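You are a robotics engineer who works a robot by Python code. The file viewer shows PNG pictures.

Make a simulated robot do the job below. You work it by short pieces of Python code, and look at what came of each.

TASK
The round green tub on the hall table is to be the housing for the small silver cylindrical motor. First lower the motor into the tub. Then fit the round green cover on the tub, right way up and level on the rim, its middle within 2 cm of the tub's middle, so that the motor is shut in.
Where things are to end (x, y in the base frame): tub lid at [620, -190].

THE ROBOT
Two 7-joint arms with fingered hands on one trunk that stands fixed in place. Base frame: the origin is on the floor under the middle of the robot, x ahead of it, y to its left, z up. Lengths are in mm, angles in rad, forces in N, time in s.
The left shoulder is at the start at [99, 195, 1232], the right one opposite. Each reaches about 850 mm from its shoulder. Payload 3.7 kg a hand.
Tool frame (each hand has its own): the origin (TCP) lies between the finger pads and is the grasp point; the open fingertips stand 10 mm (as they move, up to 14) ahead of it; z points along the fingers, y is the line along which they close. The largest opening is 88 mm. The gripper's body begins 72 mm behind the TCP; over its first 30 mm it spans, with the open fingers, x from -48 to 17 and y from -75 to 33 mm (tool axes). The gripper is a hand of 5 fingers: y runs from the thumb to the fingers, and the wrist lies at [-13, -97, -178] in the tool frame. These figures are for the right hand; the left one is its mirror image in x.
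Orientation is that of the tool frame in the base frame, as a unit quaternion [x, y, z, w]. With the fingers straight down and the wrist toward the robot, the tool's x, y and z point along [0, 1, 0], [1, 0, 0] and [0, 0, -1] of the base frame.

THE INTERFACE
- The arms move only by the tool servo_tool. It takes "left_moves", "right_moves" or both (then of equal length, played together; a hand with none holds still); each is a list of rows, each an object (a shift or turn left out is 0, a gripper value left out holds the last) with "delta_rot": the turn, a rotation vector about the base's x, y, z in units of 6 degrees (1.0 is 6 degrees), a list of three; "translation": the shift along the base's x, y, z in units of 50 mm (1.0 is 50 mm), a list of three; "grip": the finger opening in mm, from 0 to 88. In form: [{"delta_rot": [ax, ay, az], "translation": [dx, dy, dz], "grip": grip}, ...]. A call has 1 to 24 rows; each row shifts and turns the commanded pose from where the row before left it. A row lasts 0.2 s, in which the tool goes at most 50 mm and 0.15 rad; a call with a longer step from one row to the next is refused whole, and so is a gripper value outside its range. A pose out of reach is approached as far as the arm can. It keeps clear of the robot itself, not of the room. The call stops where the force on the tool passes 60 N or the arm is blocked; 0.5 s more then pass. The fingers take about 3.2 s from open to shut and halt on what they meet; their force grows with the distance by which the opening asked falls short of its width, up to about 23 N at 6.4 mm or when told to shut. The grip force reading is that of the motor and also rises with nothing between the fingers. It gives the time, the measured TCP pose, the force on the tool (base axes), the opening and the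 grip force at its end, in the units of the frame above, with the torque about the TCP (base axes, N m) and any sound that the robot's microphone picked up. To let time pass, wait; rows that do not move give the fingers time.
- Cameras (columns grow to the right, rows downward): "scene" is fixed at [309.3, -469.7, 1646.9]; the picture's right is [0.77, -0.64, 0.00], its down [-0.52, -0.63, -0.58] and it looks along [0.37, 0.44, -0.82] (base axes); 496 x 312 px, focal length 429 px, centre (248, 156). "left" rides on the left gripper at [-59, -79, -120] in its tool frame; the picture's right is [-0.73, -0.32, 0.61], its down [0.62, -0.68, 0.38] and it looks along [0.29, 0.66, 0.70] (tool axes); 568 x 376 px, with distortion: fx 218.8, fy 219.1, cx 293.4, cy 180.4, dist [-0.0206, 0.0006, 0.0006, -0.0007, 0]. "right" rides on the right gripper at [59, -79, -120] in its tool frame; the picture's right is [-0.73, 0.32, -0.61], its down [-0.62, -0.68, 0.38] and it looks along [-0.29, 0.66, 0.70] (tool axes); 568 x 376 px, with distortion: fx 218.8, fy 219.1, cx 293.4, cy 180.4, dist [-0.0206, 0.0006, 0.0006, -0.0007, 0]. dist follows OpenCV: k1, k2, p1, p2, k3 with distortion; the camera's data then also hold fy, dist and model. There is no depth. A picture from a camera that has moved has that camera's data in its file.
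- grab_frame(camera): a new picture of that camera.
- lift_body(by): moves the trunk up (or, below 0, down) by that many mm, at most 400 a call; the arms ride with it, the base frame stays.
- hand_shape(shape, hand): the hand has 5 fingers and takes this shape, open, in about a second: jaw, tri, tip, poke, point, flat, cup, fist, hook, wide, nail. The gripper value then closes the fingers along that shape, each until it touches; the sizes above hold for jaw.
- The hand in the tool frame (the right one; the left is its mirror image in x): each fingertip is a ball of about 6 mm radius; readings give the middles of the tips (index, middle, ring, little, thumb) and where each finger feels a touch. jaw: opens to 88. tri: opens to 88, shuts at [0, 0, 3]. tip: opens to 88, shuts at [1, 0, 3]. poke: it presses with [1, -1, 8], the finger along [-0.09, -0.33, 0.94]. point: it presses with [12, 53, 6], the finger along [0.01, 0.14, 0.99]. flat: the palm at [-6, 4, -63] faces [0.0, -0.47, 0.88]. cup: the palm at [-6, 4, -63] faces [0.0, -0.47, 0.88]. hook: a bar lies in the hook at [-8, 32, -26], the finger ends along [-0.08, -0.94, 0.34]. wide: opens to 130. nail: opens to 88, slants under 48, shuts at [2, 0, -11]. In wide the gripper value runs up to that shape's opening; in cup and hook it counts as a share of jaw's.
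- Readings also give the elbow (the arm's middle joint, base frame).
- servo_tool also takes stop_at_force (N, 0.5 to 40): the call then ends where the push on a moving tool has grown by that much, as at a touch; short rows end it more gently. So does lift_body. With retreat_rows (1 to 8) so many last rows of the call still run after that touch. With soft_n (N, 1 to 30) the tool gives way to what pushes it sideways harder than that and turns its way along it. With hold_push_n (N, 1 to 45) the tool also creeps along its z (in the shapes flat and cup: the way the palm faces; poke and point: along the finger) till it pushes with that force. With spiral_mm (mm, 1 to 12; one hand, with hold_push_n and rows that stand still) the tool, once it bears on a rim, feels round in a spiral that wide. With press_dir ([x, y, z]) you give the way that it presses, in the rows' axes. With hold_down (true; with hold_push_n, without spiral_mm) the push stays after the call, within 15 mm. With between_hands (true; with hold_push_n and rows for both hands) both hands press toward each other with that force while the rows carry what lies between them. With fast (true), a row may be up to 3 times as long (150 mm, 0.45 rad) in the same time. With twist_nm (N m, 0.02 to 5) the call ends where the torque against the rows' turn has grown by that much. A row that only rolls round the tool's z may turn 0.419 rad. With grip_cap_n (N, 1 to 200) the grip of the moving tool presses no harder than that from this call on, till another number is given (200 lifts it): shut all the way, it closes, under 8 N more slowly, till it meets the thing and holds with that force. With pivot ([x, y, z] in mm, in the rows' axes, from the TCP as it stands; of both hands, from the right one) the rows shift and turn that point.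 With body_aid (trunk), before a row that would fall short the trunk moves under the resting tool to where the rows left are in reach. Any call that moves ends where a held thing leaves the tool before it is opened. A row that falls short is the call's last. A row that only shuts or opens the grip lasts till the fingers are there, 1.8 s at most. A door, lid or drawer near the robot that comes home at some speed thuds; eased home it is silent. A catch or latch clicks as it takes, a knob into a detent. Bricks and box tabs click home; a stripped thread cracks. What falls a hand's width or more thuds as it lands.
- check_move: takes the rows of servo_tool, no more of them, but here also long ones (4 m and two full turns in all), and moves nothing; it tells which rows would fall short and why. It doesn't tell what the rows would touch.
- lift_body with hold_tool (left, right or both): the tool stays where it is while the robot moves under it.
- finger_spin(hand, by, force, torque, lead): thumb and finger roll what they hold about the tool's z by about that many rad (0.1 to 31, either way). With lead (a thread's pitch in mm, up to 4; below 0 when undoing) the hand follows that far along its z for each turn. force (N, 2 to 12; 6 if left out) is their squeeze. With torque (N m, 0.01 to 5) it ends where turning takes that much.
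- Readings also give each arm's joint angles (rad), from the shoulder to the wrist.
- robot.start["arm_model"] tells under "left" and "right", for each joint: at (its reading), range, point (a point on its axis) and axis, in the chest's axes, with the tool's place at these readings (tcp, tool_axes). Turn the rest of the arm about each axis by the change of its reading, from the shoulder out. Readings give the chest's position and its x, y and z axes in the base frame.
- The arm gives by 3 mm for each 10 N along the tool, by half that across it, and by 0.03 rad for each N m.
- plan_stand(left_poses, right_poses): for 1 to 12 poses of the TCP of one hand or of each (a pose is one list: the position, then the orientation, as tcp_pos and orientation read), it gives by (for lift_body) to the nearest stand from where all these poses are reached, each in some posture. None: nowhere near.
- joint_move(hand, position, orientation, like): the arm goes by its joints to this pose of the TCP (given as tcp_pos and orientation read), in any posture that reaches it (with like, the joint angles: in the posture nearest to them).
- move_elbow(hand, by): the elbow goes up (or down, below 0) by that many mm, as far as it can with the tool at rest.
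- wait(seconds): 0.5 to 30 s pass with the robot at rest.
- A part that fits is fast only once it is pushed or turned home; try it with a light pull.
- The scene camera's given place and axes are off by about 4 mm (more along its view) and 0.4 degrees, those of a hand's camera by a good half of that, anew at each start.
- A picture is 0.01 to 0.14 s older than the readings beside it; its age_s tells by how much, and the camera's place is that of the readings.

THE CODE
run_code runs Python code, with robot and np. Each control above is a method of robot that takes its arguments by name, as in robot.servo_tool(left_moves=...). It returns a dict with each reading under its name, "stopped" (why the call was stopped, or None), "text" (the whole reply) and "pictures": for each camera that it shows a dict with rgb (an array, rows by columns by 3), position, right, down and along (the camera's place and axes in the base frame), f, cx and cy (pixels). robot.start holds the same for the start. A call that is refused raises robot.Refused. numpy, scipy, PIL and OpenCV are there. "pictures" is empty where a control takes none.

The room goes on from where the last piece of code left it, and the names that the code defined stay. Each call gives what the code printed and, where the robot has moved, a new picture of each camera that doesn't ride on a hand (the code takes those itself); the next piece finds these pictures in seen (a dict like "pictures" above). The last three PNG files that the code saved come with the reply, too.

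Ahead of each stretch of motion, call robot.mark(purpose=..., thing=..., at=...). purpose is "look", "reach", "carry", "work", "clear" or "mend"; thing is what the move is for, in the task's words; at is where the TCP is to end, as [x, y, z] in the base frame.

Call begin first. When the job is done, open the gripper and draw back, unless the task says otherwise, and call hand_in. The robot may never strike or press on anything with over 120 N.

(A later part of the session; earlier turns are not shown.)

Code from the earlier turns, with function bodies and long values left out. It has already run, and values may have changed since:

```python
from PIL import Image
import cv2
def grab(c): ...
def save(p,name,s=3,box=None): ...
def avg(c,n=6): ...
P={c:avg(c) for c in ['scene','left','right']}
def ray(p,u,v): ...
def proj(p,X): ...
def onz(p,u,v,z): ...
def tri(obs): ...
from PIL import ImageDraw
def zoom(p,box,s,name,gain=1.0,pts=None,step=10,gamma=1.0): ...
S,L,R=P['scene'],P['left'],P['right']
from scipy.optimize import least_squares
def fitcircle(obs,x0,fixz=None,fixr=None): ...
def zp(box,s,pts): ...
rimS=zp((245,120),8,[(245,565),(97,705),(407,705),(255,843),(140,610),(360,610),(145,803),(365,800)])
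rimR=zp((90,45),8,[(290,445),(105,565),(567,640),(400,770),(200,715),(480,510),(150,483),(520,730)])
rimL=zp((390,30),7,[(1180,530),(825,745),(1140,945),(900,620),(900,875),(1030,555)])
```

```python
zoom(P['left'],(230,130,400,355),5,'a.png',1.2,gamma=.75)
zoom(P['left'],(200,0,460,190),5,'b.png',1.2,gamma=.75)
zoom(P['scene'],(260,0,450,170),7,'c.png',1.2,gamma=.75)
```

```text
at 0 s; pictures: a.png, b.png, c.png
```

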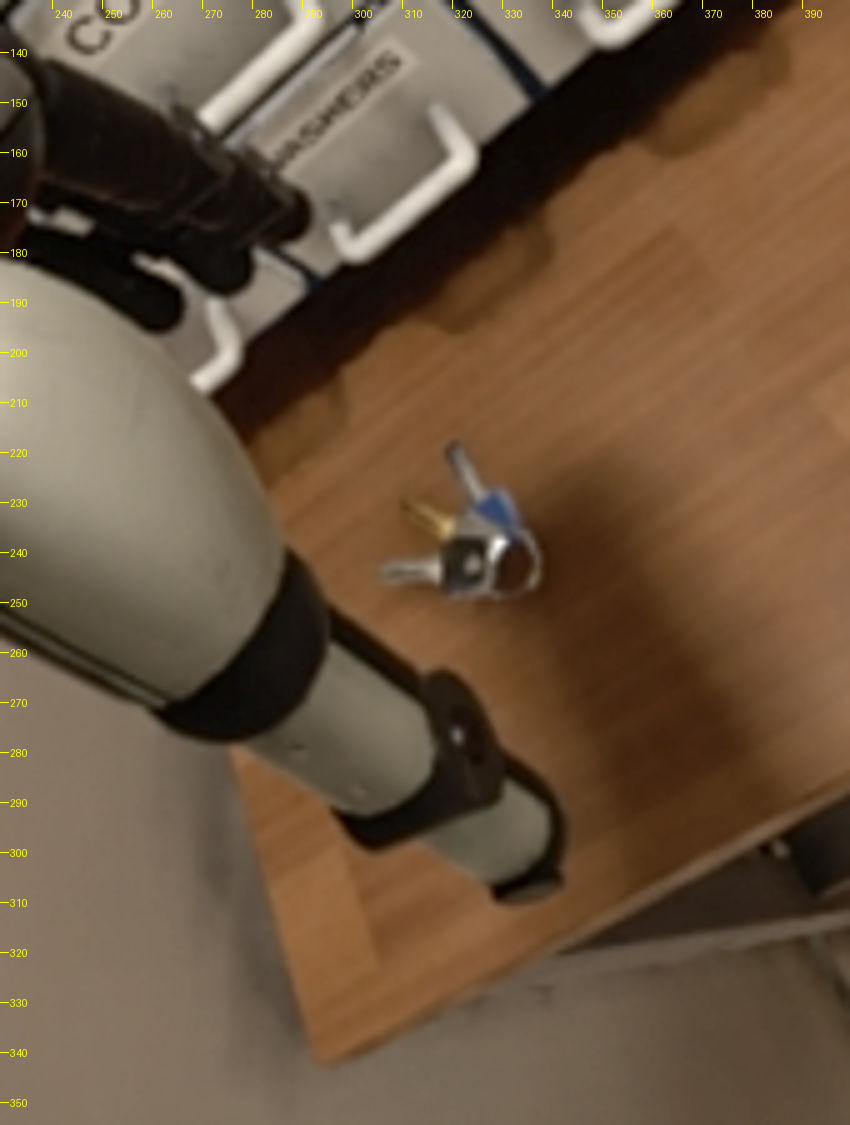

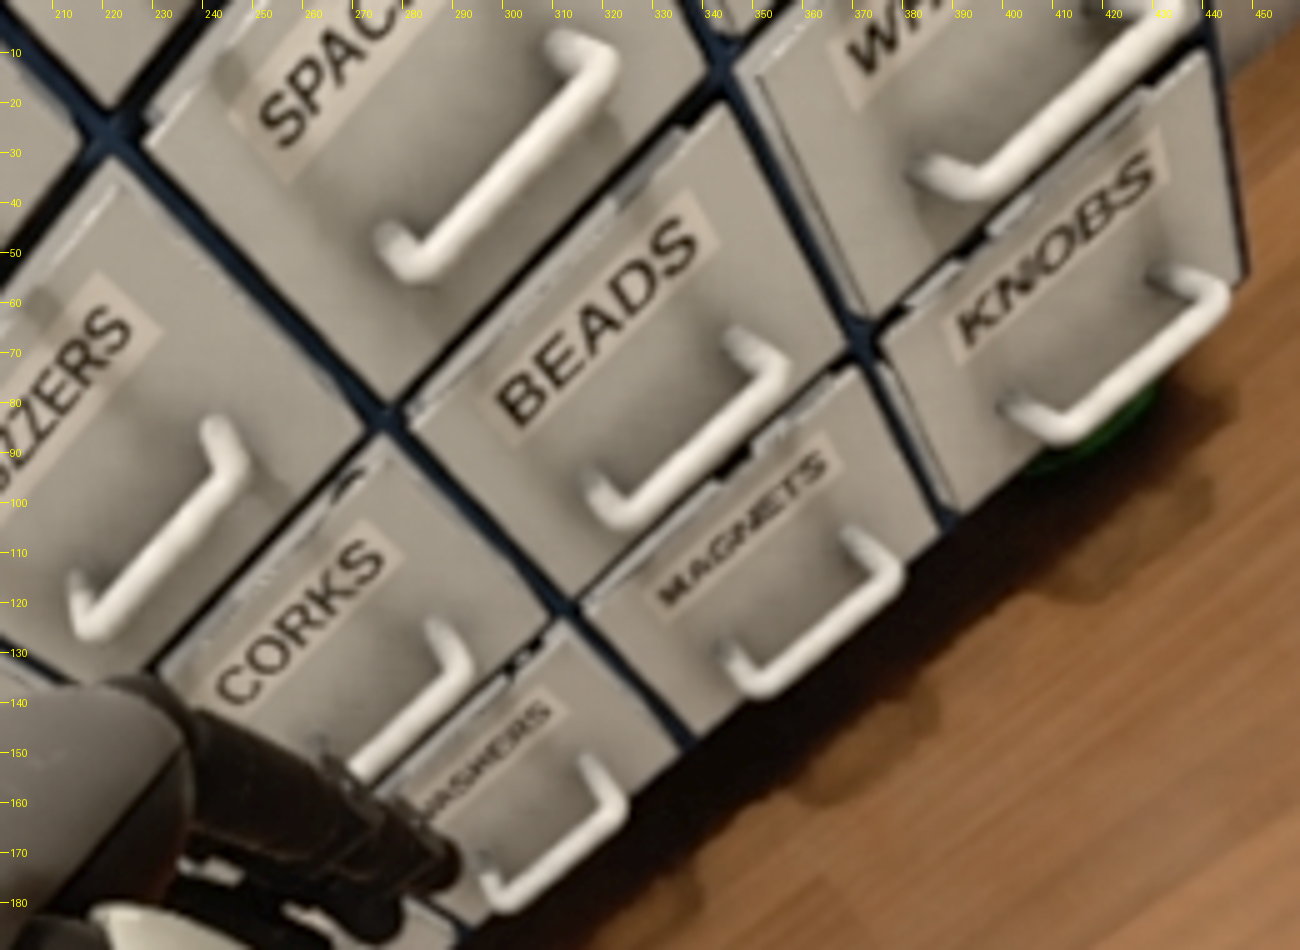

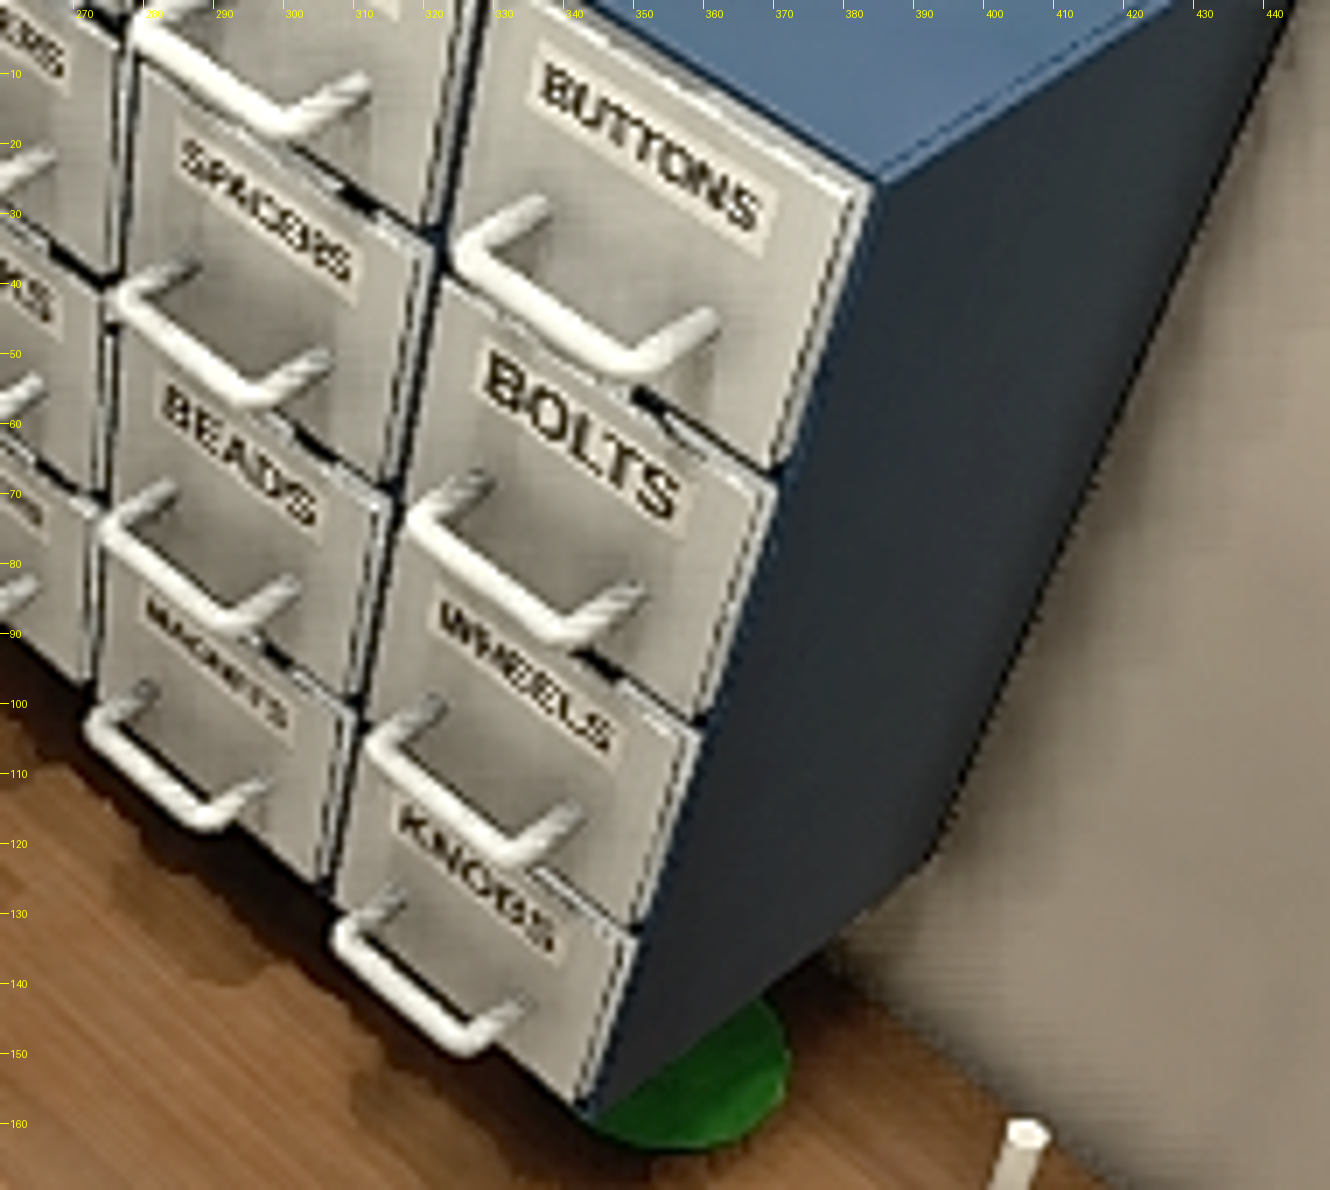

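```python
from scipy.spatial.transform import Rotation as Rot
def z1(box,s,x,y): return (x/s+box[0]-.5,y/s+box[1]-.5)
sa=lambda x,y:('S',)+z1((335,140),7,x,y)
rb=lambda x,y:('R',)+z1((200,65),7,x,y)
sc=lambda x,y:('S',)+z1((125,0),8,x,y)
la=lambda x,y:('L',)+z1((230,130),5,x,y)
lb=lambda x,y:('L',)+z1((200,0),5,x,y)
sd=lambda x,y:('S',)+z1((260,0),7,x,y)
LM={
'motor':[('S',339.4,194.4),('R',203.6,113.2),('L',496.8,68)],
'cabc':[('S',343.5,159.5),('R',208,76.5),('L',449.5,55)],
'tcorner':[sc(106,806),la(318,1062)],
'ant':[sa(503,155),rb(541,108)],
'khr':[sd(465,1042),('R',191.5,57.5),lb(1214,298)],
'khl':[sd(345,935),lb(1062,428)],
'd1':[sa(259,629),rb(275,564)],'d2':[sa(208,674),rb(246,598)],'d3':[sa(486,836),rb(466,722)],'d4':[sa(434,884),rb(441,763)],
'sw':[sa(630,1014),rb(582,846)],
'sock':[sa(953,260),rb(714,290)],
'blue':[sc(729,874),la(497,511)],'keyt':[sc(806,818),la(453,443)],'keyt2':[sc(636,762),la(380,572)],
'mr':[sd(207,817),lb(890,574)],'ml':[sd(98,724),lb(762,686)],
'br':[sd(232,620),lb(775,368)],'bl':[sd(113,531),lb(622,513)],
'sr':[sd(252,394),lb(600,64)],'sl':[sd(126,299),lb(415,264)],
'wr':[sc(1047,706),lb(614,805)],'wl':[sc(938,610),lb(507,900)],
'zr':[sc(1060,210),lb(234,468)],'zl':[sc(928,118),lb(92,626)],
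'plank':[sc(327,777),la(380,966)],
}
st=robot.start
def tipsW(r,h):
    return Rot.from_quat(r[h+'_orientation']).apply(np.array(r[h+'_fingertips']))+r[h+'_tcp_pos']
tl,trr=tipsW(st,'left'),tipsW(st,'right')
print(proj(S,tl).round(1),proj(L,tl).round(1),proj(R,trr).round(1))
print(sc(298,668),sc(668,485),rb(680,758),rb(763,830),rb(855,888),la(285,213),la(225,268),la(157,305))
```

```text
[[209.3  64.1]
 [204.9  60.5]
 [200.5  55.6]
 [194.8  46.1]
 [163.6  86.2]] [[284.5 170.5]
 [273.4 181.5]
 [260.6 189.4]
 [237.  194.2]
 [329.1 291.6]] [[301.2 171.9]
 [312.6 182.4]
 [325.6 191.6]
 [350.2 195.7]
 [256.8 294. ]]
('S', 161.75, 83.0) ('S', 208.0, 60.125) ('R', 296.6428571428571, 172.78571428571428) ('R', 308.5, 183.07142857142856) ('R', 321.6428571428571, 191.35714285714286) ('L', 286.5, 172.1) ('L', 274.5, 183.1) ('L', 260.9, 190.5)
at 0 s; pictures: none, as the robot has not moved
```

```python
def corr(p,x):
    # x: shift in camera axes (mm), rotation in camera axes (deg)
    q=dict(p); M=np.stack([p['right'],p['down'],p['along']],1)
    M2=M@Rot.from_rotvec(np.radians(x[3:6])).as_matrix()
    q['position']=p['position']+M@x[:3]; q['right'],q['down'],q['along']=M2.T
    return q
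CP=[('R',trr[0],296.8,172.6),('R',trr[1],308.5,183.0),('R',trr[2],321.8,191.4),('L',tl[0],286,172),('L',tl[1],274.3,182.8),('L',tl[2],260.9,190.3),('S',tl[4],162,82.8),('S',tl[0],208,60)]
names=list(LM); base={'S':S,'L':L,'R':R}
X0=np.array([tri([(base[c],u,v) for c,u,v in LM[n]])[0] for n in names])
def res(x):
    cams={c:corr(base[c],x[6*i:6*i+6]) for i,c in enumerate('SLR')}
    X=x[18:].reshape(-1,3); out=[]
    for n,Xi in zip(names,X):
        for c,u,v in LM[n]: out+=list((proj(cams[c],Xi)[0]-[u,v])/0.5)
    for c,Xi,u,v in CP: out+=list((proj(cams[c],Xi)[0]-[u,v])/1.2)
    out+=list(x[:6]/[3,3,5,.3,.3,.3])+list(x[6:12]/[2,2,2.5,.2,.2,.2])+list(x[12:18]/[2,2,2.5,.2,.2,.2])
    D=dict(zip(names,X))
    for a,b in [('khr','wl'),('khl','wr'),('mr','ml'),('mr','khr'),('d1','d3'),('d2','d4'),('tcorner','plank')]: out.append((D[a][2]-D[b][2])/1)
    return np.array(out)
sol=least_squares(res,np.r_[np.zeros(18),X0.ravel()],loss='soft_l1')
print(sol.x[:18].reshape(3,6).round(2),np.abs(sol.fun).max(),sol.cost)
CC={'scene':sol.x[:6],'left':sol.x[6:12],'right':sol.x[12:18]}
for n,X in zip(names,sol.x[18:].reshape(-1,3)): print(n,X.round(1))
S2,L2,R2=corr(S,CC['scene']),corr(L,CC['left']),corr(R,CC['right'])
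print('rim',fitcircle([(S2,rimS),(R2,rimR),(L2,rimL)],[620,-190,850,45]))
```

```text
[[ 0.58  2.35  1.61 -0.34  0.04  0.25]
 [-0.77 -0.92  0.15  0.02  0.01 -0.03]
 [ 3.06 -0.31  0.45  0.03  0.15  0.07]] 27.54725647887949 51.57338488638037
motor [ 749. -246.  852.]
cabc [ 791.2 -206.9  899.9]
tcorner [570.4 274.3 842.4]
ant [ 810.7 -319.   999.6]
khr [ 763.4 -176.   933. ]
khl [ 763.  -125.9  934. ]
d1 [ 731.8 -345.4  864.7]
d2 [ 708.5 -345.7  869.3]
d3 [ 732.2 -425.1  864.7]
d4 [ 708.2 -424.7  869.3]
sw [ 719.8 -480.1  868.7]
sock [ 942.8 -405.3  918.5]
blue [704.7 130.2 830.3]
keyt [738.9 133.2 831.4]
keyt2 [711.1 186.3 832.4]
mr [763.7 -65.1 933. ]
ml [763. -15. 933.]
br [ 763.7  -65.8 1020. ]
bl [ 764.   -15.2 1019. ]
sr [ 761.7  -65.3 1105.2]
sl [ 763.3  -14.4 1104.5]
wr [763.1  45.6 934.1]
wl [763.4  95.6 933. ]
zr [ 763.1   44.3 1104.4]
zl [ 763.    95.5 1104.1]
plank [587.6 238.5 842.6]
rim (array([ 618.7, -188.7,  868.6,   39.6]), array([ 0.5,  0.1, -0.2, -0.3, -0.1,  0. ,  0. , -0.7, -0.1, -0.3,  0.5,
        0.2, -0. , -0.2, -0.1,  0.2,  0.1, -0.1,  0.5, -0. , -0.1, -0.1]))
at 0 s; pictures: none, as the robot has not moved
```

```python
LM.pop('plank'); 
names=list(LM)
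X0=np.array([tri([(base[c],u,v) for c,u,v in LM[n]])[0] for n in names])
def res(x):
    cams={c:corr(base[c],x[6*i:6*i+6]) for i,c in enumerate('SLR')}
    X=x[18:].reshape(-1,3); out=[]
    for n,Xi in zip(names,X):
        for c,u,v in LM[n]: out+=list((proj(cams[c],Xi)[0]-[u,v])/0.5)
    for c,Xi,u,v in CP: out+=list((proj(cams[c],Xi)[0]-[u,v])/1.2)
    out+=list(x[:6]/[3,3,5,.3,.3,.3])+list(x[6:12]/[2,2,2.5,.2,.2,.2])+list(x[12:18]/[2,2,2.5,.2,.2,.2])
    D=dict(zip(names,X))
    for a,b in [('khr','wl'),('khl','wr'),('mr','ml'),('mr','khr'),('d1','d3'),('d2','d4')]: out.append((D[a][2]-D[b][2])/1)
    return np.array(out)
sol=least_squares(res,np.r_[np.zeros(18),X0.ravel()],loss='soft_l1')
print(sol.x[:18].reshape(3,6).round(2),np.abs(sol.fun).max(),sol.cost)
CC={'scene':sol.x[:6],'left':sol.x[6:12],'right':sol.x[12:18]}
LX=dict(zip(names,sol.x[18:].reshape(-1,3)))
for n,X in LX.items(): print(n,X.round(1))
S2,L2,R2=corr(S,CC['scene']),corr(L,CC['left']),corr(R,CC['right'])
rim=fitcircle([(S2,rimS),(R2,rimR),(L2,rimL)],[620,-190,850,45]);print('rim',rim)
lidS=zp((245,120),8,[(990,182),(1015,215),(1024,255),(1015,295),(985,325),(940,347),(890,353),(840,346),(800,328)])
lidR=zp((90,45),8,[(1045,213),(1075,250),(1086,295),(1068,340),(1020,360),(960,347),(900,320),(850,275),(822,220),(825,175)])
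lidL=zp((390,30),7,[(105,455),(170,440),(230,403),(290,345)])
print('lid',fitcircle([(S2,lidS),(R2,lidR),(L2,lidL)],[850,-190,840,42]))
print('lid',fitcircle([(S2,lidS),(R2,lidR)],[850,-190,840,42]))
for z in (826,830,834,838):
    print(z,'tub bottom', [round(np.hypot(*(onz(p,u,v,z)[:2]-rim[0][:2])),1) for p,u,v in [(S2,276,233.5),(R2,133,152.5),(L2,550,178.5),(L2,520,170)]])
    print(' table front',[onz(S2,u,v,z).round() for u,v in [(138,100.3),(245,215.5),(271.5,244)]],[onz(R2,u,v,z).round() for u,v in [(90,136),(130,164),(272,260)]])
    print(' wall',[onz(S2,u,v,z).round() for u,v in [(385,141),(440,186),(495,229)]])
print('cab back',onz(S2,*sd(930,862)[1:],900))
```

```text
[[ 0.61  2.42  1.66 -0.33  0.04  0.25]
 [-0.78 -0.91  0.09  0.02  0.01 -0.04]
 [ 3.06 -0.31  0.46  0.03  0.15  0.07]] 1.5332832725862318 9.086848011909193
motor [ 748.9 -246.   852.1]
cabc [ 791.2 -206.9  900. ]
tcorner [574.8 294.  817.1]
ant [ 810.6 -319.   999.6]
khr [ 763.4 -176.1  933.1]
khl [ 762.9 -125.9  934. ]
d1 [ 731.7 -345.4  864.8]
d2 [ 708.5 -345.7  869.4]
d3 [ 732.1 -425.1  864.8]
d4 [ 708.2 -424.7  869.3]
sw [ 719.7 -480.1  868.8]
sock [ 942.8 -405.3  918.5]
blue [704.6 130.2 830.4]
keyt [738.9 133.1 831.5]
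keyt2 [711.1 186.2 832.4]
mr [763.7 -65.2 933.1]
ml [763.  -15.1 933. ]
br [ 763.7  -65.8 1020. ]
bl [ 764.   -15.2 1019. ]
sr [ 761.7  -65.4 1105.2]
sl [ 763.4  -14.4 1104.5]
wr [763.1  45.6 934.2]
wl [763.4  95.6 933.1]
zr [ 763.2   44.3 1104.4]
zl [ 763.1   95.5 1104.1]
rim (array([ 618.7, -188.7,  868.7,   39.6]), array([ 0.5,  0.1, -0.2, -0.3, -0.1,  0. , -0. , -0.7, -0.1, -0.3,  0.5,
        0.2, -0. , -0.2, -0.2,  0.2,  0.1, -0.2,  0.5, -0.1,  0.1, -0.1]))
lid (array([ 874.2, -179.7,  834.1,   42.1]), array([-0.1,  0.2,  0.1, -0. , -0.7, -0.7, -0.7, -0.4, -0.3,  0.2,  0.6,
        0.2, -0. ,  0.5,  0.2,  0.6,  0.5, -0. , -0.7, -0.1,  0.4,  0.2,
        0.8]))
lid (array([ 876.4, -179.1,  832.1,   41.9]), array([-0.3, -0. , -0. , -0.1, -0.6, -0.6, -0.4, -0.1,  0. ,  0.3,  0.7,
        0.3,  0.1,  0.5,  0.2,  0.6,  0.6,  0.1, -0.5]))
826 tub bottom [np.float64(37.7), np.float64(38.6), np.float64(39.2), np.float64(36.5)]
 table front [array([572., 285., 826.]), array([ 572., -145.,  826.]), array([ 572., -229.,  826.])] [array([ 572., -157.,  826.]), array([ 572., -228.,  826.]), array([ 575., -551.,  826.])]
 wall [array([ 955., -208.,  826.]), array([ 950., -367.,  826.]), array([ 950., -503.,  826.])]
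830 tub bottom [np.float64(39.5), np.float64(40.8), np.float64(40.8), np.float64(38.2)]
 table front [array([571., 281., 830.]), array([ 571., -146.,  830.]), array([ 571., -230.,  830.])] [array([ 570., -159.,  830.]), array([ 570., -229.,  830.]), array([ 574., -549.,  830.])]
 wall [array([ 952., -209.,  830.]), array([ 947., -368.,  830.]), array([ 947., -503.,  830.])]
834 tub bottom [np.float64(41.4), np.float64(42.9), np.float64(42.5), np.float64(39.8)]
 table front [array([570., 277., 834.]), array([ 570., -148.,  834.]), array([ 570., -232.,  834.])] [array([ 568., -160.,  834.]), array([ 568., -230.,  834.]), array([ 572., -547.,  834.])]
 wall [array([ 948., -210.,  834.]), array([ 944., -368.,  834.]), array([ 944., -503.,  834.])]
838 tub bottom [np.float64(43.2), np.float64(45.1), np.float64(44.2), np.float64(41.5)]
 table front [array([569., 274., 838.]), array([ 568., -150.,  838.]), array([ 568., -233.,  838.])] [array([ 567., -162.,  838.]), array([ 567., -232.,  838.]), array([ 570., -545.,  838.])]
 wall [array([ 945., -212.,  838.]), array([ 941., -369.,  838.]), array([ 941., -503.,  838.])]
cab back [ 949.18678362 -208.76378737  900.        ]
at 0 s; pictures: none, as the robot has not moved
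```

```python
motS=zp((245,120),8,[(724,598),(795,600),(760,567),(757,631)])
motL=zp((390,30),7,[(694,281),(808,257),(770,234),(740,307),(790,290),(715,252)])
motR=zp((90,45),8,[(877,545),(951,552),(912,513),(915,580)])
print(fitcircle([(S2,motS),(R2,motR),(L2,motL)],[749,-246,852,10]))
print('shaft tip',[ (z,onz(L2,*z1((390,30),7,752,243),z).round(1)) for z in (856,858,860)])
print('motor base',[ (z,np.hypot(*(onz(L2,*z1((390,30),7,735,378),z)[:2]-[749,-246])).round(1)) for z in (828,830,832)])
Q0=[0.7071,0.7071,0,0]
def ori(yaw=0,pitch=0,roll=0):
    # from fingers-down: pitch>0 points fingers forward, roll>0 points fingers to +y, yaw about z
    return Rot.from_euler('z',yaw,degrees=True)*Rot.from_euler('x',roll,degrees=True)*Rot.from_euler('y',-pitch,degrees=True)*Rot.from_quat(Q0)
def pose(p,o): return [float(v) for v in p]+[float(v) for v in o.as_quat()]
for nm,ps in [('motor',[pose([749,-246,843],ori())]),('tub',[pose([619,-189,846],ori())]),('lid0',[pose([815,-225,840],ori())]),('lid30',[pose([850,-200,840],ori(0,30,0))]),('lid30r',[pose([870,-200,840],ori(0,30,30))])]:
    print(nm,robot.plan_stand(right_poses=ps)['text'])
```

```text
(array([ 749.2, -245.8,  852. ,    9.9]), array([-0.2, -0.2,  0. , -0. ,  0.4, -0.1,  0.4,  0.7, -0.2, -0.3,  0.2,
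       -0.2,  0. ,  0.1]))
shaft tip [(856, array([ 752.2, -248.9,  856. ])), (858, array([ 750.8, -247.5,  858. ])), (860, array([ 749.5, -246.2,  860. ]))]
motor base [(828, np.float64(8.3)), (830, np.float64(10.0)), (832, np.float64(11.7))]
motor by: -100.0
tub by: 0.0
lid0 by: -200.0
lid30 by: -200.0
lid30r by: -200.0
at 0 s; pictures: scene
```

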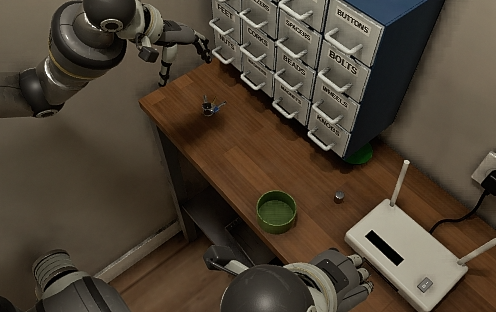

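```python
robot.mark(purpose='reach',thing='small silver cylindrical motor',at=[749,-246,846])
r=robot.hand_shape(shape='tri',hand='right'); print(r['right_fingertips'])
r=robot.lift_body(by=-130); print(r['text'])
cur=r
H1=grab('right'); save(H1,'a.png',2)
```

```text
[[7.1, 48.3, 2.6], [-7.2, 49.6, 3.3], [-20.7, -5.4, -42.6], [-31.4, -6.7, -46.6], [-0.2, -49.5, 0.4]]
time: 2.0
left_tcp_pos: [600.5, 52.4, 1044.4]
left_orientation: [0.706, 0.708, -0.009, -0.009]
left_wrist_force: [-0.3, 0.7, -0.7]
left_wrist_torque: [-0.03, 0.02, 0.01]
left_finger_gap: 87.6
left_gripper_force: 0.0
left_shape: jaw
left_fingertips: [[-4.9, 50.0, 2.3], [9.8, 50.4, 3.7], [22.6, 49.8, 0.0], [36.0, 47.7, -15.8], [-0.1, -49.8, 0.8]]
left_joint angles: [1.119, 0.232, -0.63, 1.96, 0.372, -2.011, 0.754]
left_elbow: [387.2, 254.1, 1014.9]
right_tcp_pos: [483.1, -398.0, 1086.6]
right_orientation: [0.707, 0.707, -0.006, -0.008]
right_wrist_force: [0.6, -0.6, -0.9]
right_wrist_torque: [0.05, 0.02, -0.01]
right_finger_gap: 86.6
right_gripper_force: 0.0
right_shape: tri
right_fingertips: [[7.1, 48.3, 2.6], [-7.2, 49.6, 3.3], [-20.8, -6.1, -46.0], [-31.3, -6.9, -51.2], [-0.2, -49.5, 0.4]]
right_joint angles: [0.712, 1.923, -0.471, 2.185, 1.517, -0.86, 0.576]
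right_elbow: [94.8, -510.9, 1305.8]
the left forearm leant on something, up to 40 N
trunk travel left (down, up): [-224.0, 191.0]
chest position: [102.4, 0.2, 1207.0]
chest axes: [[0.9714, 0.0, -0.2373], [0.0, 1.0, 0.0], [0.2373, 0.0, 0.9714]]
stops so far: 1
stopped: the arm was blocked (no touch is felt); the commanded pose is now the measured one
at 2 s; pictures: scene, a.png
```

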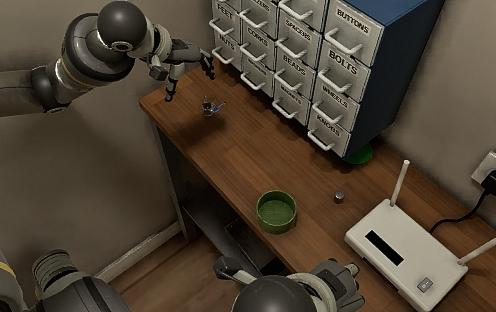

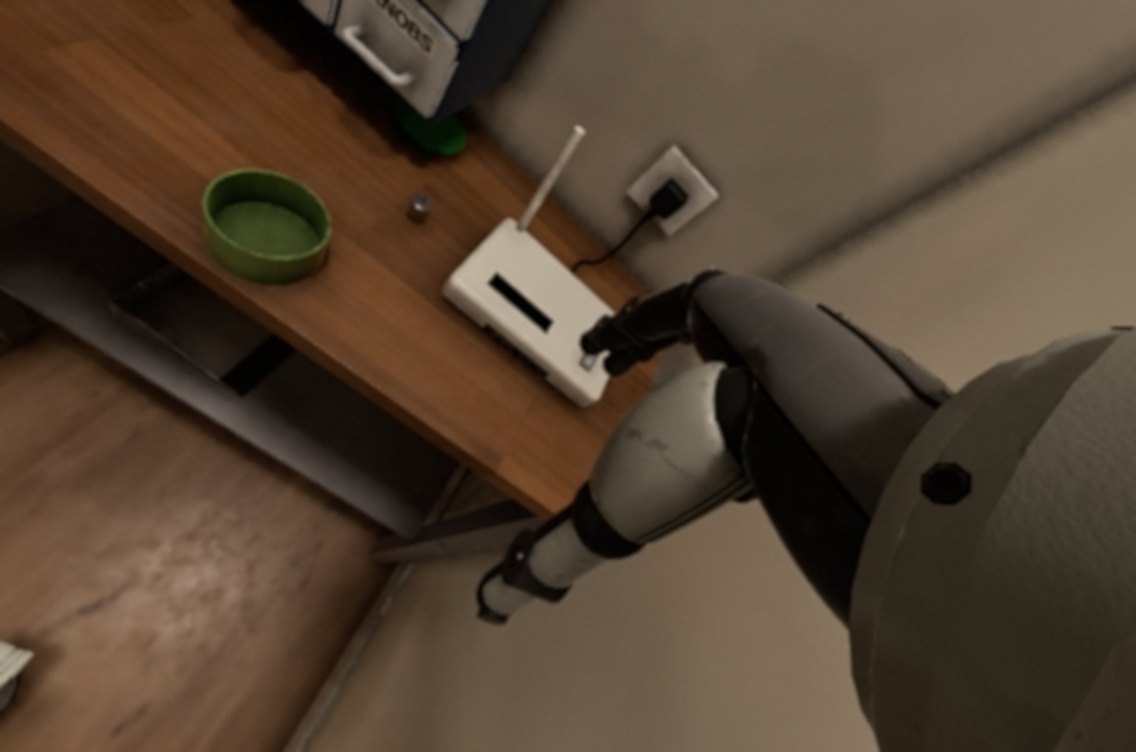

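```python
S1=corr(avg('scene'),CC['scene']); L1=corr(avg('left',3),CC['left']); R1=corr(avg('right',3),CC['right'])
zoom(S1,(0,0,250,312),4,'a.png',1.2,gamma=.7,step=20)
zoom(R1,(0,0,568,376),2,'b.png',1.2,gamma=.8,step=20)
zoom(L1,(0,0,568,376),2,'c.png',1.2,gamma=.8,step=20)
print([onz(S2,u,v,0).round() for u,v in [(107,283),(180,233)]],[onz(L2,u,v,0).round() for u,v in [(402,320),(434,375)]])
print([onz(R2,u,v,0).round() for u,v in [(138,375),(193,285)]])
```

```text
[array([241., 305.,   0.]), array([579., 296.,   0.])] [array([568., 310.,   0.]), array([368., 310.,   0.])]
[array([ 234., -619.,    0.]), array([ 593., -616.,    0.])]
at 2 s; pictures: a.png, b.png, c.png
```

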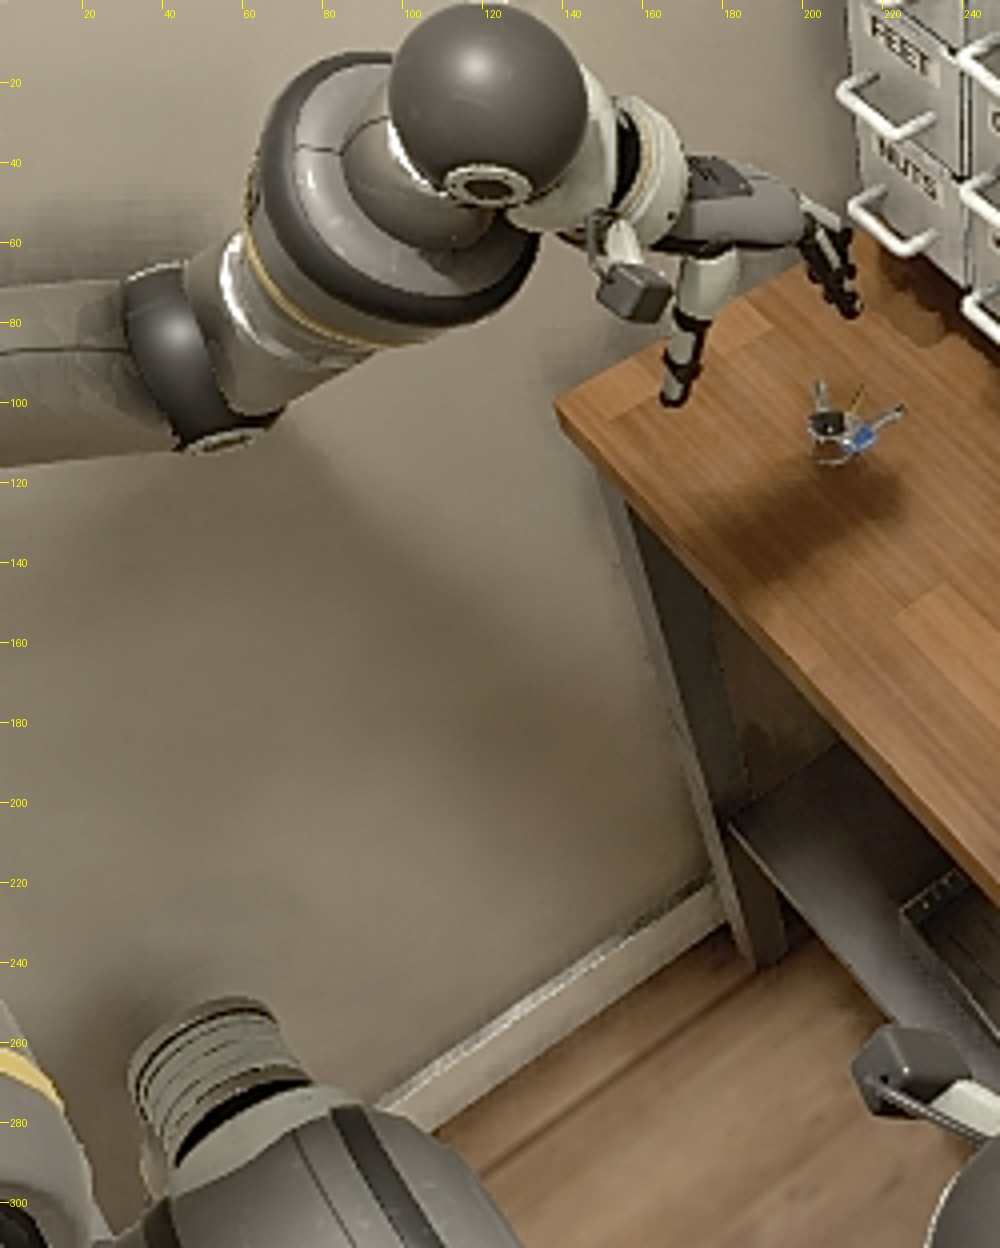

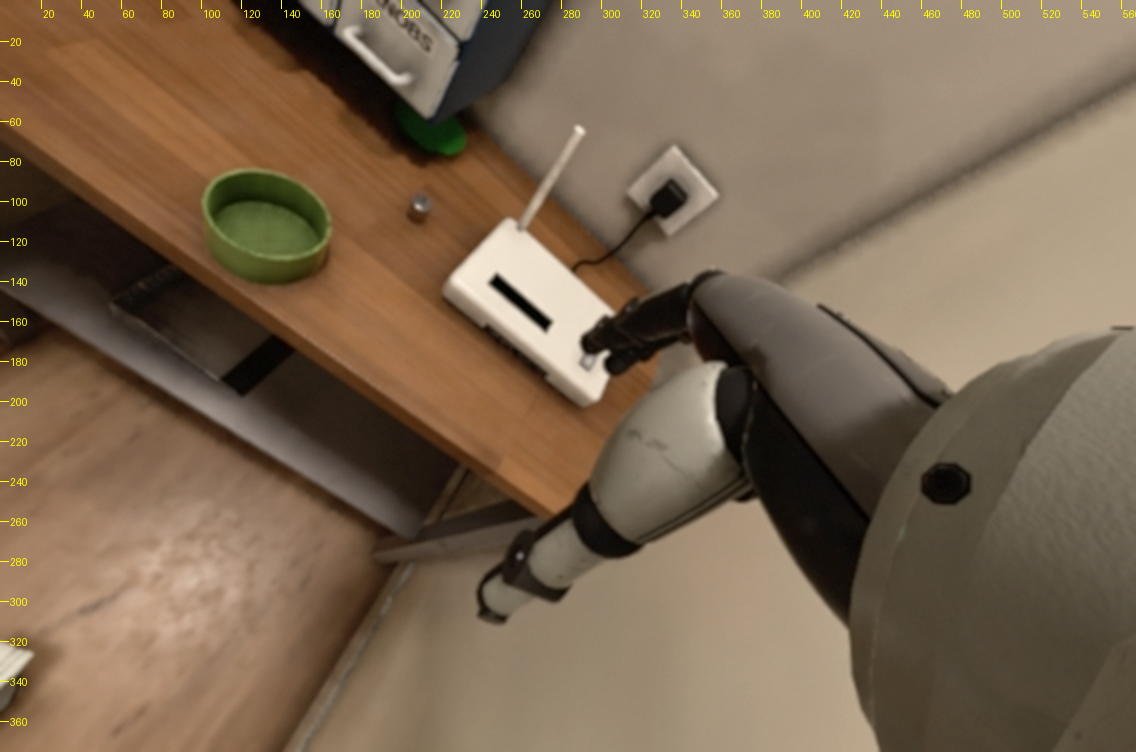

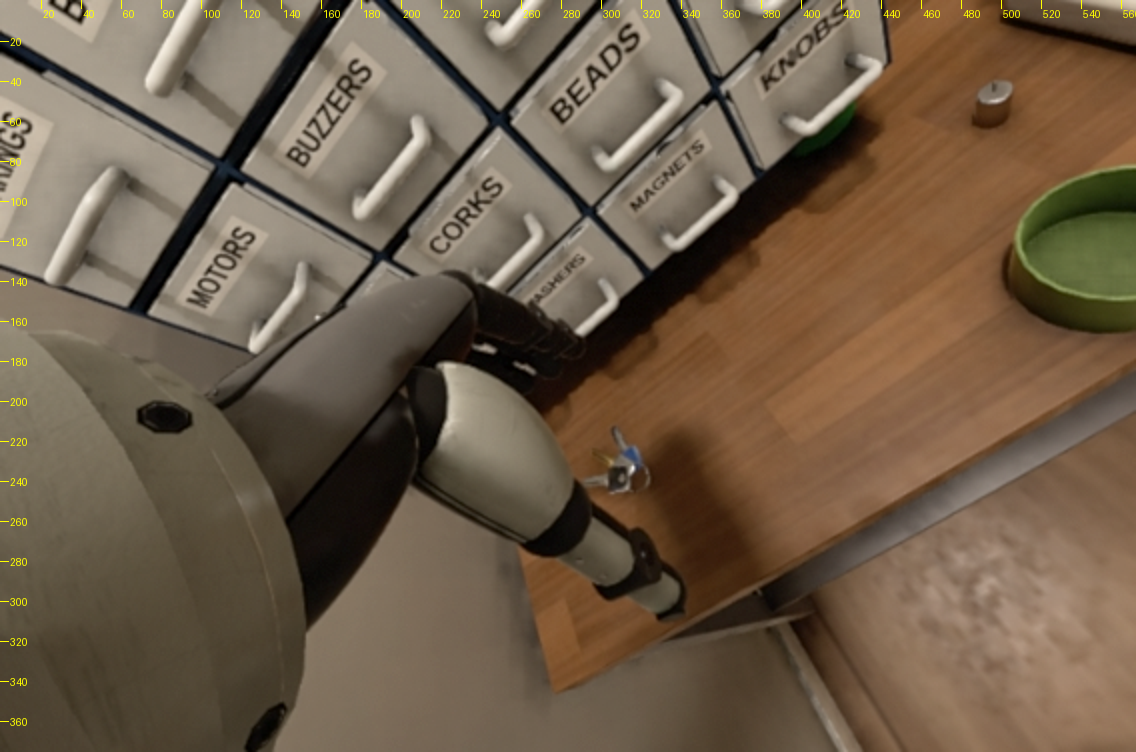

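```python
AM=robot.start['arm_model']
def fk(h,q,chest):
    m=AM[h]; pts=np.array(m['point'],float); ax=np.array(m['axis'],float); tcp=np.array(m['tcp'],float); T=np.array(m['tool_axes'],float)
    ax/=np.linalg.norm(ax,axis=1)[:,None]
    for i in range(7):
        Rm=Rot.from_rotvec(ax[i]*(q[i]-m['at'][i])).as_matrix()
        pts[i+1:]=(pts[i+1:]-pts[i])@Rm.T+pts[i]; ax[i+1:]=ax[i+1:]@Rm.T
        tcp=Rm@(tcp-pts[i])+pts[i]; T=T@Rm.T
    cp,ca=chest
    return pts@ca+cp, ax@ca, tcp@ca+cp, (T@ca).T
def chest_of(r): return np.array(r['chest position'],float),np.array(r['chest axes'],float)
def jac(h,q,ch):
    p,a,t,Rm=fk(h,q,ch); return np.vstack([np.cross(a,t-p).T/1000,a.T]),p,t,Rm
for h in ('left','right'):
    for rr in (st,cur):
        p,a,t,Rm=fk(h,rr[h+'_joint angles'],chest_of(rr)); print(h,t.round(),rr[h+'_tcp_pos'],p[3].round(),rr[h+'_elbow'],p[5].round(),Rot.from_matrix(Rm).as_quat().round(3))
    dq=np.array(cur[h+'_joint angles'])-st[h+'_joint angles']
    J=jac(h,np.array(st[h+'_joint angles'])+dq/2,chest_of(st))[0]; n=np.linalg.svd(J)[2][-1]; print(' dq',dq.round(3),'null',n.round(2),(n@dq).round(3))
q=np.array(cur['right_joint angles']); 
for e in (0.035,0.3,0.6,1.0,2.0,2.5):
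    q[3]=e; p=fk('right',q,chest_of(cur))[0]; print(e,np.linalg.norm(p[5]-p[1]).round())
for x in (700,730,760,790,820,850,880,910,940):
    print(x,robot.plan_stand(right_poses=[pose([x,-230,843],ori())])['text'],robot.plan_stand(right_poses=[pose([x,-230,843],ori(0,30,0))])['text'])
c=robot.check_move(left_moves=[{'translation':[0,-.5,0]}]); print(c.keys(),c['text'])
c=robot.check_move(right_moves=[{'translation':[(749-483)/50,(-246+398)/50,(846-1086)/50]}]); print(c['text'])
```

```text
left [ 595.   53. 1085.] [595.6, 54.4, 1085.6] [ 368.  229. 1037.] [369.1, 228.4, 1035.1] [ 498.   66. 1263.] [ 0.708  0.707 -0.    -0.001]
left [ 599.   52. 1045.] [600.5, 52.4, 1044.4] [ 390.  255. 1012.] [387.2, 254.1, 1014.9] [ 506.   65. 1225.] [ 0.706  0.708 -0.009 -0.008]
 dq [ 0.088  0.08  -0.089  0.056  0.105 -0.006  0.131] null [ 0.27  0.39 -0.42 -0.    0.54  0.16  0.53] 0.218
right [ 476. -400. 1125.] [475.4, -399.0, 1123.7] [  90. -518. 1318.] [88.7, -516.7, 1317.0] [ 379. -412. 1303.] [ 0.707  0.707 -0.     0.001]
right [ 481. -398. 1086.] [483.1, -398.0, 1086.6] [  99. -512. 1305.] [94.8, -510.9, 1305.8] [ 388. -411. 1265.] [ 0.707  0.707 -0.006 -0.008]
 dq [ 0.113  0.069 -0.096  0.047  0.023  0.065  0.007] null [-0.63  0.44  0.3   0.    0.21  0.52  0.04] -0.032
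0.035 641.0
0.3 642.0
0.6 629.0
1.0 590.0
2.0 397.0
2.5 260.0
700 by: -100.0 by: 0.0
730 by: -100.0 by: 0.0
760 by: -100.0 by: -100.0
790 by: -100.0 by: -100.0
820 by: -200.0 by: -100.0
850 by: -200.0 by: -100.0
880 by: -200.0 by: -200.0
910 by: -200.0 by: -200.0
940 by: -200.0 by: -200.0
dict_keys(['stopped', 'text', 'every row is in reach', 'left fingertips at the last pose, as now bent (base frame)', 'pictures']) every row is in reach
left fingertips at the last pose, as now bent (base frame): [[646.0, 22.0, 1045.0], [647.0, 36.0, 1044.0], [648.0, 50.0, 1047.0], [646.0, 63.0, 1063.0], [547.0, 27.0, 1048.0]]
every row is in reach
right fingertips at the last pose, as now bent (base frame): [[795.0, -239.0, 845.0], [796.0, -253.0, 844.0], [741.0, -267.0, 894.0], [740.0, -277.0, 900.0], [696.0, -247.0, 848.0]]
at 2 s; pictures: scene
```

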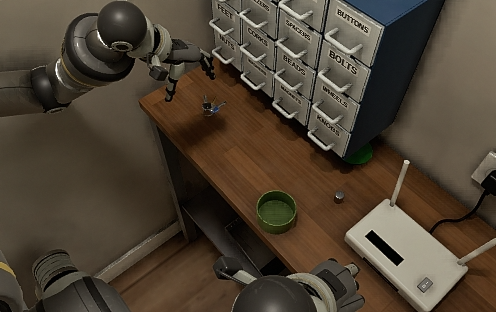

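```python
def ik_step(h,q,ch,pt,Rt,it=8):
    q=np.array(q,float); rng=np.array(AM[h]['range'])
    for _ in range(it):
        J,p,t,Rm=jac(h,q,ch)
        e=np.r_[(pt-t)/1000,Rot.from_matrix(Rt@Rm.T).as_rotvec()]
        free=np.ones(7,bool)
        for k in range(3):
            Jf=J*free; dq=Jf.T@np.linalg.solve(Jf@Jf.T+1e-4*np.eye(6),e)
            bad=((q+dq<rng[:,0])|(q+dq>rng[:,1]))&free
            if not bad.any(): break
            free&=~bad
        q=np.clip(q+dq,rng[:,0],rng[:,1])
    J,p,t,Rm=jac(h,q,ch)
    return q,p,np.linalg.norm(pt-t)
def chest_at(dz,rate=0.157):
    th=np.radians(13.73+rate*dz)
    return np.array([26.6+320*np.sin(th),0,1207-dz]),np.array([[np.cos(th),0,-np.sin(th)],[0,1,0],[np.sin(th),0,np.cos(th)]])
def simmove(h,q,ch,p0,R0,p1,R1,n=12):
    rv=(R1*R0.inv()).as_rotvec(); E=[]
    for s in np.linspace(0,1,n+1)[1:]:
        q,p,err=ik_step(h,q,ch,np.array(p0)+(np.array(p1)-p0)*s,(Rot.from_rotvec(rv*s)*R0).as_matrix(),3); E.append(p[3])
    return q,np.array(E),err,p
p0=np.array(cur['left_tcp_pos']);R0=Rot.from_quat(cur['left_orientation'])
for tgt,o in [([600,0,1044],ori(0,20)),([620,10,1044],ori(0,25)),([620,20,1060],ori(-10,30)),([600,50,1044],ori(0,25)),([630,0,1044],ori(0,20)),([630,10,1030],ori(10,20)),([620,20,1030],ori(20,20))]:
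    q,E,err,p=simmove('left',cur['left_joint angles'],chest_of(cur),p0,R0,tgt,o)
    print(tgt,'elbow y',E[::3,1].round(),E[-1].round(),q.round(2))
    for rate in (0.05,0.157):
        qq=q;ys=[]
        for dz in range(10,101,10):
            qq,p,err=ik_step('left',qq,chest_at(dz,rate),np.array(tgt)-[0,0,dz],o.as_matrix(),3); ys.append(round(p[3,1]))
        print('    ',rate,ys[1::2],p[3].round(),qq.round(2))
```

```text
[600, 0, 1044] elbow y [254. 253. 251. 250.] [376. 248. 992.] [ 1.06  0.23 -0.85  2.09  0.02 -1.8   0.88]
     0.05 [248, 247, 246, 245, 245] [395. 245. 881.] [ 1.11  0.22 -0.86  2.17 -0.02 -1.87  0.87]
     0.157 [246, 243, 240, 236, 204] [412. 204. 838.] [ 1.14  0.09 -0.8   2.33 -0.23 -2.    0.69]
[620, 10, 1044] elbow y [255. 257. 259. 261.] [370. 261. 989.] [ 1.04  0.27 -0.85  2.07 -0.04 -1.69  0.88]
     0.05 [261, 260, 260, 259, 258] [389. 258. 877.] [ 1.09  0.26 -0.85  2.16 -0.08 -1.76  0.87]
     0.157 [260, 257, 255, 252, 248] [426. 248. 855.] [ 1.2   0.23 -0.87  2.32 -0.17 -1.9   0.83]
[620, 20, 1060] elbow y [257. 266. 275. 284.] [354. 290. 981.] [ 0.98  0.35 -0.77  2.15  0.05 -1.49  0.75]
     0.05 [290, 289, 289, 288, 288] [372. 288. 870.] [ 1.03  0.34 -0.76  2.24  0.02 -1.56  0.75]
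     0.157 [289, 287, 284, 281, 277] [408. 277. 848.] [ 1.14  0.31 -0.77  2.41 -0.06 -1.7   0.72]
[600, 50, 1044] elbow y [258. 268. 278. 288.] [351. 295. 980.] [ 0.97  0.37 -0.79  2.2  -0.   -1.7   0.85]
     0.05 [295, 294, 294, 293, 292] [369. 292. 869.] [ 1.02  0.36 -0.79  2.29 -0.04 -1.77  0.84]
     0.157 [293, 291, 289, 285, 282] [407. 282. 849.] [ 1.14  0.33 -0.81  2.46 -0.12 -1.91  0.81]
[630, 0, 1044] elbow y [254. 252. 249. 247.] [382. 245. 999.] [ 1.08  0.22 -0.83  1.98  0.03 -1.72  0.86]
     0.05 [244, 244, 244, 243, 243] [401. 243. 887.] [ 1.13  0.21 -0.83  2.08  0.   -1.8   0.85]
     0.157 [244, 242, 240, 237, 233] [439. 233. 866.] [ 1.25  0.18 -0.84  2.25 -0.08 -1.94  0.83]
[630, 10, 1030] elbow y [254. 251. 246. 241.] [382. 237. 997.] [ 1.08  0.19 -0.88  1.95 -0.08 -1.82  0.98]
     0.05 [237, 237, 236, 236, 235] [401. 235. 885.] [ 1.13  0.19 -0.88  2.04 -0.12 -1.89  0.96]
     0.157 [236, 235, 233, 231, 209] [423. 209. 847.] [ 1.18  0.11 -0.84  2.21 -0.29 -2.    0.82]
[620, 20, 1030] elbow y [253. 248. 242. 234.] [ 386.  227. 1001.] [ 1.1   0.17 -0.92  1.93 -0.17 -1.97  1.08]
     0.05 [227, 227, 220, 210, 202] [387. 202. 867.] [ 1.06  0.09 -0.83  2.02 -0.34 -2.    0.92]
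     0.157 [206, 192, 172, 156, 143] [379. 143. 819.] [ 1.01 -0.1  -0.73  2.19 -0.66 -2.    0.63]
at 2 s; pictures: none, as the robot has not moved
```

```python
for tgt,o in [([640,-20,1030],ori(0,15)),([650,-20,1030],ori(5,20)),([650,-30,1044],ori(0,18)),([650,-10,1010],ori(0,12)),([660,-10,1020],ori(8,18)),([660,0,1020],ori(0,10))]:
    q,E,err,p=simmove('left',cur['left_joint angles'],chest_of(cur),p0,R0,tgt,o)
    print(tgt,'elbow y',E[::3,1].round(),E[-1].round(),q.round(2))
    for rate in (0.05,0.157):
        qq=q;ys=[]
        for dz in range(10,101,10):
            qq,p,err=ik_step('left',qq,chest_at(dz,rate),np.array(tgt)-[0,0,dz],o.as_matrix(),3); ys.append(round(p[3,1]))
        print('    ',rate,ys[1::2],p[3].round(),qq.round(2))
    # null motion
    qq=q.copy();out=[]
    for k in range(8):
        J,p,t,Rm=jac('left',qq,chest_of(cur)); n=np.linalg.svd(J)[2][-1]; n*=-np.sign(n[1]); qq,p,err=ik_step('left',qq+0.08*n,chest_of(cur),np.array(tgt,float),o.as_matrix(),2); out.append((round(p[3,1]),round(p[3,2]),round(qq[5],2)))
    print('    null',out[1::2])
```

```text
[640, -20, 1030] elbow y [252. 245. 237. 229.] [ 389.  223. 1004.] [ 1.11  0.15 -0.83  1.86  0.08 -1.73  0.85]
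     0.05 [223, 223, 223, 222, 222] [408. 222. 892.] [ 1.16  0.15 -0.83  1.96  0.04 -1.8   0.85]
     0.157 [223, 221, 220, 217, 215] [445. 215. 869.] [ 1.27  0.13 -0.85  2.14 -0.03 -1.94  0.84]
    null [(206, 989, np.float64(-1.73)), (186, 976, np.float64(-1.73)), (166, 966, np.float64(-1.72)), (144, 958, np.float64(-1.7))]
[650, -20, 1030] elbow y [252. 245. 236. 227.] [ 389.  220. 1003.] [ 1.11  0.14 -0.88  1.84 -0.05 -1.71  0.93]
     0.05 [219, 219, 219, 219, 219] [407. 219. 891.] [ 1.16  0.14 -0.88  1.94 -0.08 -1.79  0.92]
     0.157 [219, 218, 217, 214, 212] [444. 212. 868.] [ 1.27  0.12 -0.9   2.11 -0.16 -1.93  0.9 ]
    null [(203, 988, np.float64(-1.71)), (185, 975, np.float64(-1.69)), (165, 964, np.float64(-1.67)), (144, 955, np.float64(-1.65))]
[650, -30, 1044] elbow y [252. 242. 233. 223.] [ 396.  216. 1012.] [ 1.14  0.13 -0.85  1.84  0.04 -1.7   0.86]
     0.05 [216, 215, 215, 215, 214] [415. 214. 900.] [ 1.19  0.13 -0.85  1.93  0.01 -1.77  0.86]
     0.157 [215, 214, 212, 210, 207] [452. 207. 877.] [ 1.31  0.1  -0.86  2.11 -0.06 -1.92  0.84]
    null [(198, 997, np.float64(-1.7)), (180, 983, np.float64(-1.7)), (159, 973, np.float64(-1.68)), (138, 965, np.float64(-1.66))]
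[650, -10, 1010] elbow y [253. 247. 240. 233.] [385. 228. 999.] [ 1.09  0.16 -0.81  1.81  0.11 -1.69  0.83]
     0.05 [228, 228, 228, 228, 228] [403. 228. 887.] [ 1.14  0.16 -0.81  1.91  0.08 -1.76  0.83]
     0.157 [228, 228, 227, 225, 223] [438. 223. 863.] [ 1.24  0.15 -0.81  2.1   0.01 -1.9   0.83]
    null [(210, 985, np.float64(-1.7)), (191, 973, np.float64(-1.7)), (170, 963, np.float64(-1.69)), (148, 956, np.float64(-1.68))]
[660, -10, 1020] elbow y [252. 245. 236. 226.] [ 390.  219. 1004.] [ 1.11  0.14 -0.87  1.79 -0.05 -1.72  0.95]
     0.05 [219, 219, 219, 219, 219] [408. 219. 891.] [ 1.16  0.14 -0.87  1.89 -0.08 -1.79  0.94]
     0.157 [219, 219, 218, 216, 214] [444. 214. 868.] [ 1.27  0.13 -0.88  2.07 -0.16 -1.93  0.92]
    null [(202, 989, np.float64(-1.71)), (184, 976, np.float64(-1.7)), (165, 966, np.float64(-1.68)), (144, 958, np.float64(-1.65))]
[660, 0, 1020] elbow y [253. 247. 241. 234.] [ 392.  229. 1009.] [ 1.13  0.16 -0.77  1.77  0.16 -1.71  0.79]
     0.05 [229, 229, 229, 229, 229] [411. 229. 896.] [ 1.17  0.17 -0.76  1.88  0.14 -1.78  0.8 ]
     0.157 [229, 229, 229, 228, 226] [447. 226. 873.] [ 1.28  0.16 -0.77  2.07  0.08 -1.92  0.8 ]
    null [(211, 995, np.float64(-1.72)), (191, 983, np.float64(-1.72)), (171, 974, np.float64(-1.72)), (149, 967, np.float64(-1.71))]
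at 2 s; pictures: none, as the robot has not moved
```

```python
from scipy.interpolate import PchipInterpolator
def hpose(h,r=None):
    r=r or cur; return np.array(r[h+'_tcp_pos'],float),Rot.from_quat(r[h+'_orientation'])
def path(h,wps,n,grip=None,start=None,ease=True):
    # wps: list of (pos,Rot or None); smooth path through them, eased in time
    p0,R0=start or hpose(h)
    ps=[p0];rs=[np.zeros(3)]
    for p,o in wps:
        ps.append(np.array(p,float)); rs.append(rs[-1] if o is None else (o*R0.inv()).as_rotvec())
    ps=np.array(ps);rs=np.array(rs)
    d=np.r_[0,np.cumsum(np.maximum(np.hypot(np.linalg.norm(np.diff(ps,axis=0),axis=1),200*np.linalg.norm(np.diff(rs,axis=0),axis=1)),1e-3))]
    f=PchipInterpolator(d,np.c_[ps,rs]); t=np.linspace(0,1,n+1)
    s=(0.35*t+0.65*(0.5-0.5*np.cos(np.pi*t))) if ease else t
    V=f(s*d[-1]); rows=[]; poses=[]
    for i in range(n):
        dr=(Rot.from_rotvec(V[i+1,3:])*Rot.from_rotvec(V[i,3:]).inv()).as_rotvec()
        row={'translation':[float(v) for v in (V[i+1,:3]-V[i,:3])/50],'delta_rot':[float(v) for v in np.degrees(dr)/6]}
        if grip is not None: row['grip']=float(grip)
        rows.append(row); poses.append((V[i+1,:3],Rot.from_rotvec(V[i+1,3:])*R0))
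    return rows,poses
def show(r,h='right'):
    print('\n'.join(l for l in r['text'].split('\n') if not l.startswith('left_' if h=='right' else 'right_')))
def go(h,wps,n,grip=None,**kw):
    global cur
    rows,_=path(h,wps,n,grip); cur=robot.servo_tool(**{h+'_moves':rows},**kw); show(cur,h); return cur
robot.mark(purpose='mend',thing='left arm away from the wall',at=[650,-18,1042])
go('left',[([650,-18,1042],ori(4,16))],5)
```

```text
time: 3.5
left_tcp_pos: [646.5, -17.0, 1046.7]
left_orientation: [0.676, 0.722, 0.107, 0.098]
left_wrist_force: [-0.4, -0.7, -0.5]
left_wrist_torque: [-0.01, 0.01, 0.01]
left_finger_gap: 87.6
left_gripper_force: 0.0
left_shape: jaw
left_fingertips: [[-4.9, 50.0, 2.3], [9.8, 50.4, 3.7], [22.6, 49.8, 0.0], [36.0, 47.7, -15.8], [-0.1, -49.8, 0.8]]
left_joint angles: [1.22, 0.192, -0.934, 1.831, 0.126, -1.751, 0.993]
left_elbow: [406.6, 233.3, 1038.1]
left joints allow a turn about the tool's z of: [4.014, -0.524]
the left forearm leant on something, up to 4 N
trunk travel left (down, up): [-224.0, 191.0]
chest position: [99.6, 0.5, 1209.3]
chest axes: [[0.9728, 0.0, -0.2316], [0.0, 1.0, 0.0], [0.2316, 0.0, 0.9728]]
stops so far: 1
at 4 s; pictures: scene
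```

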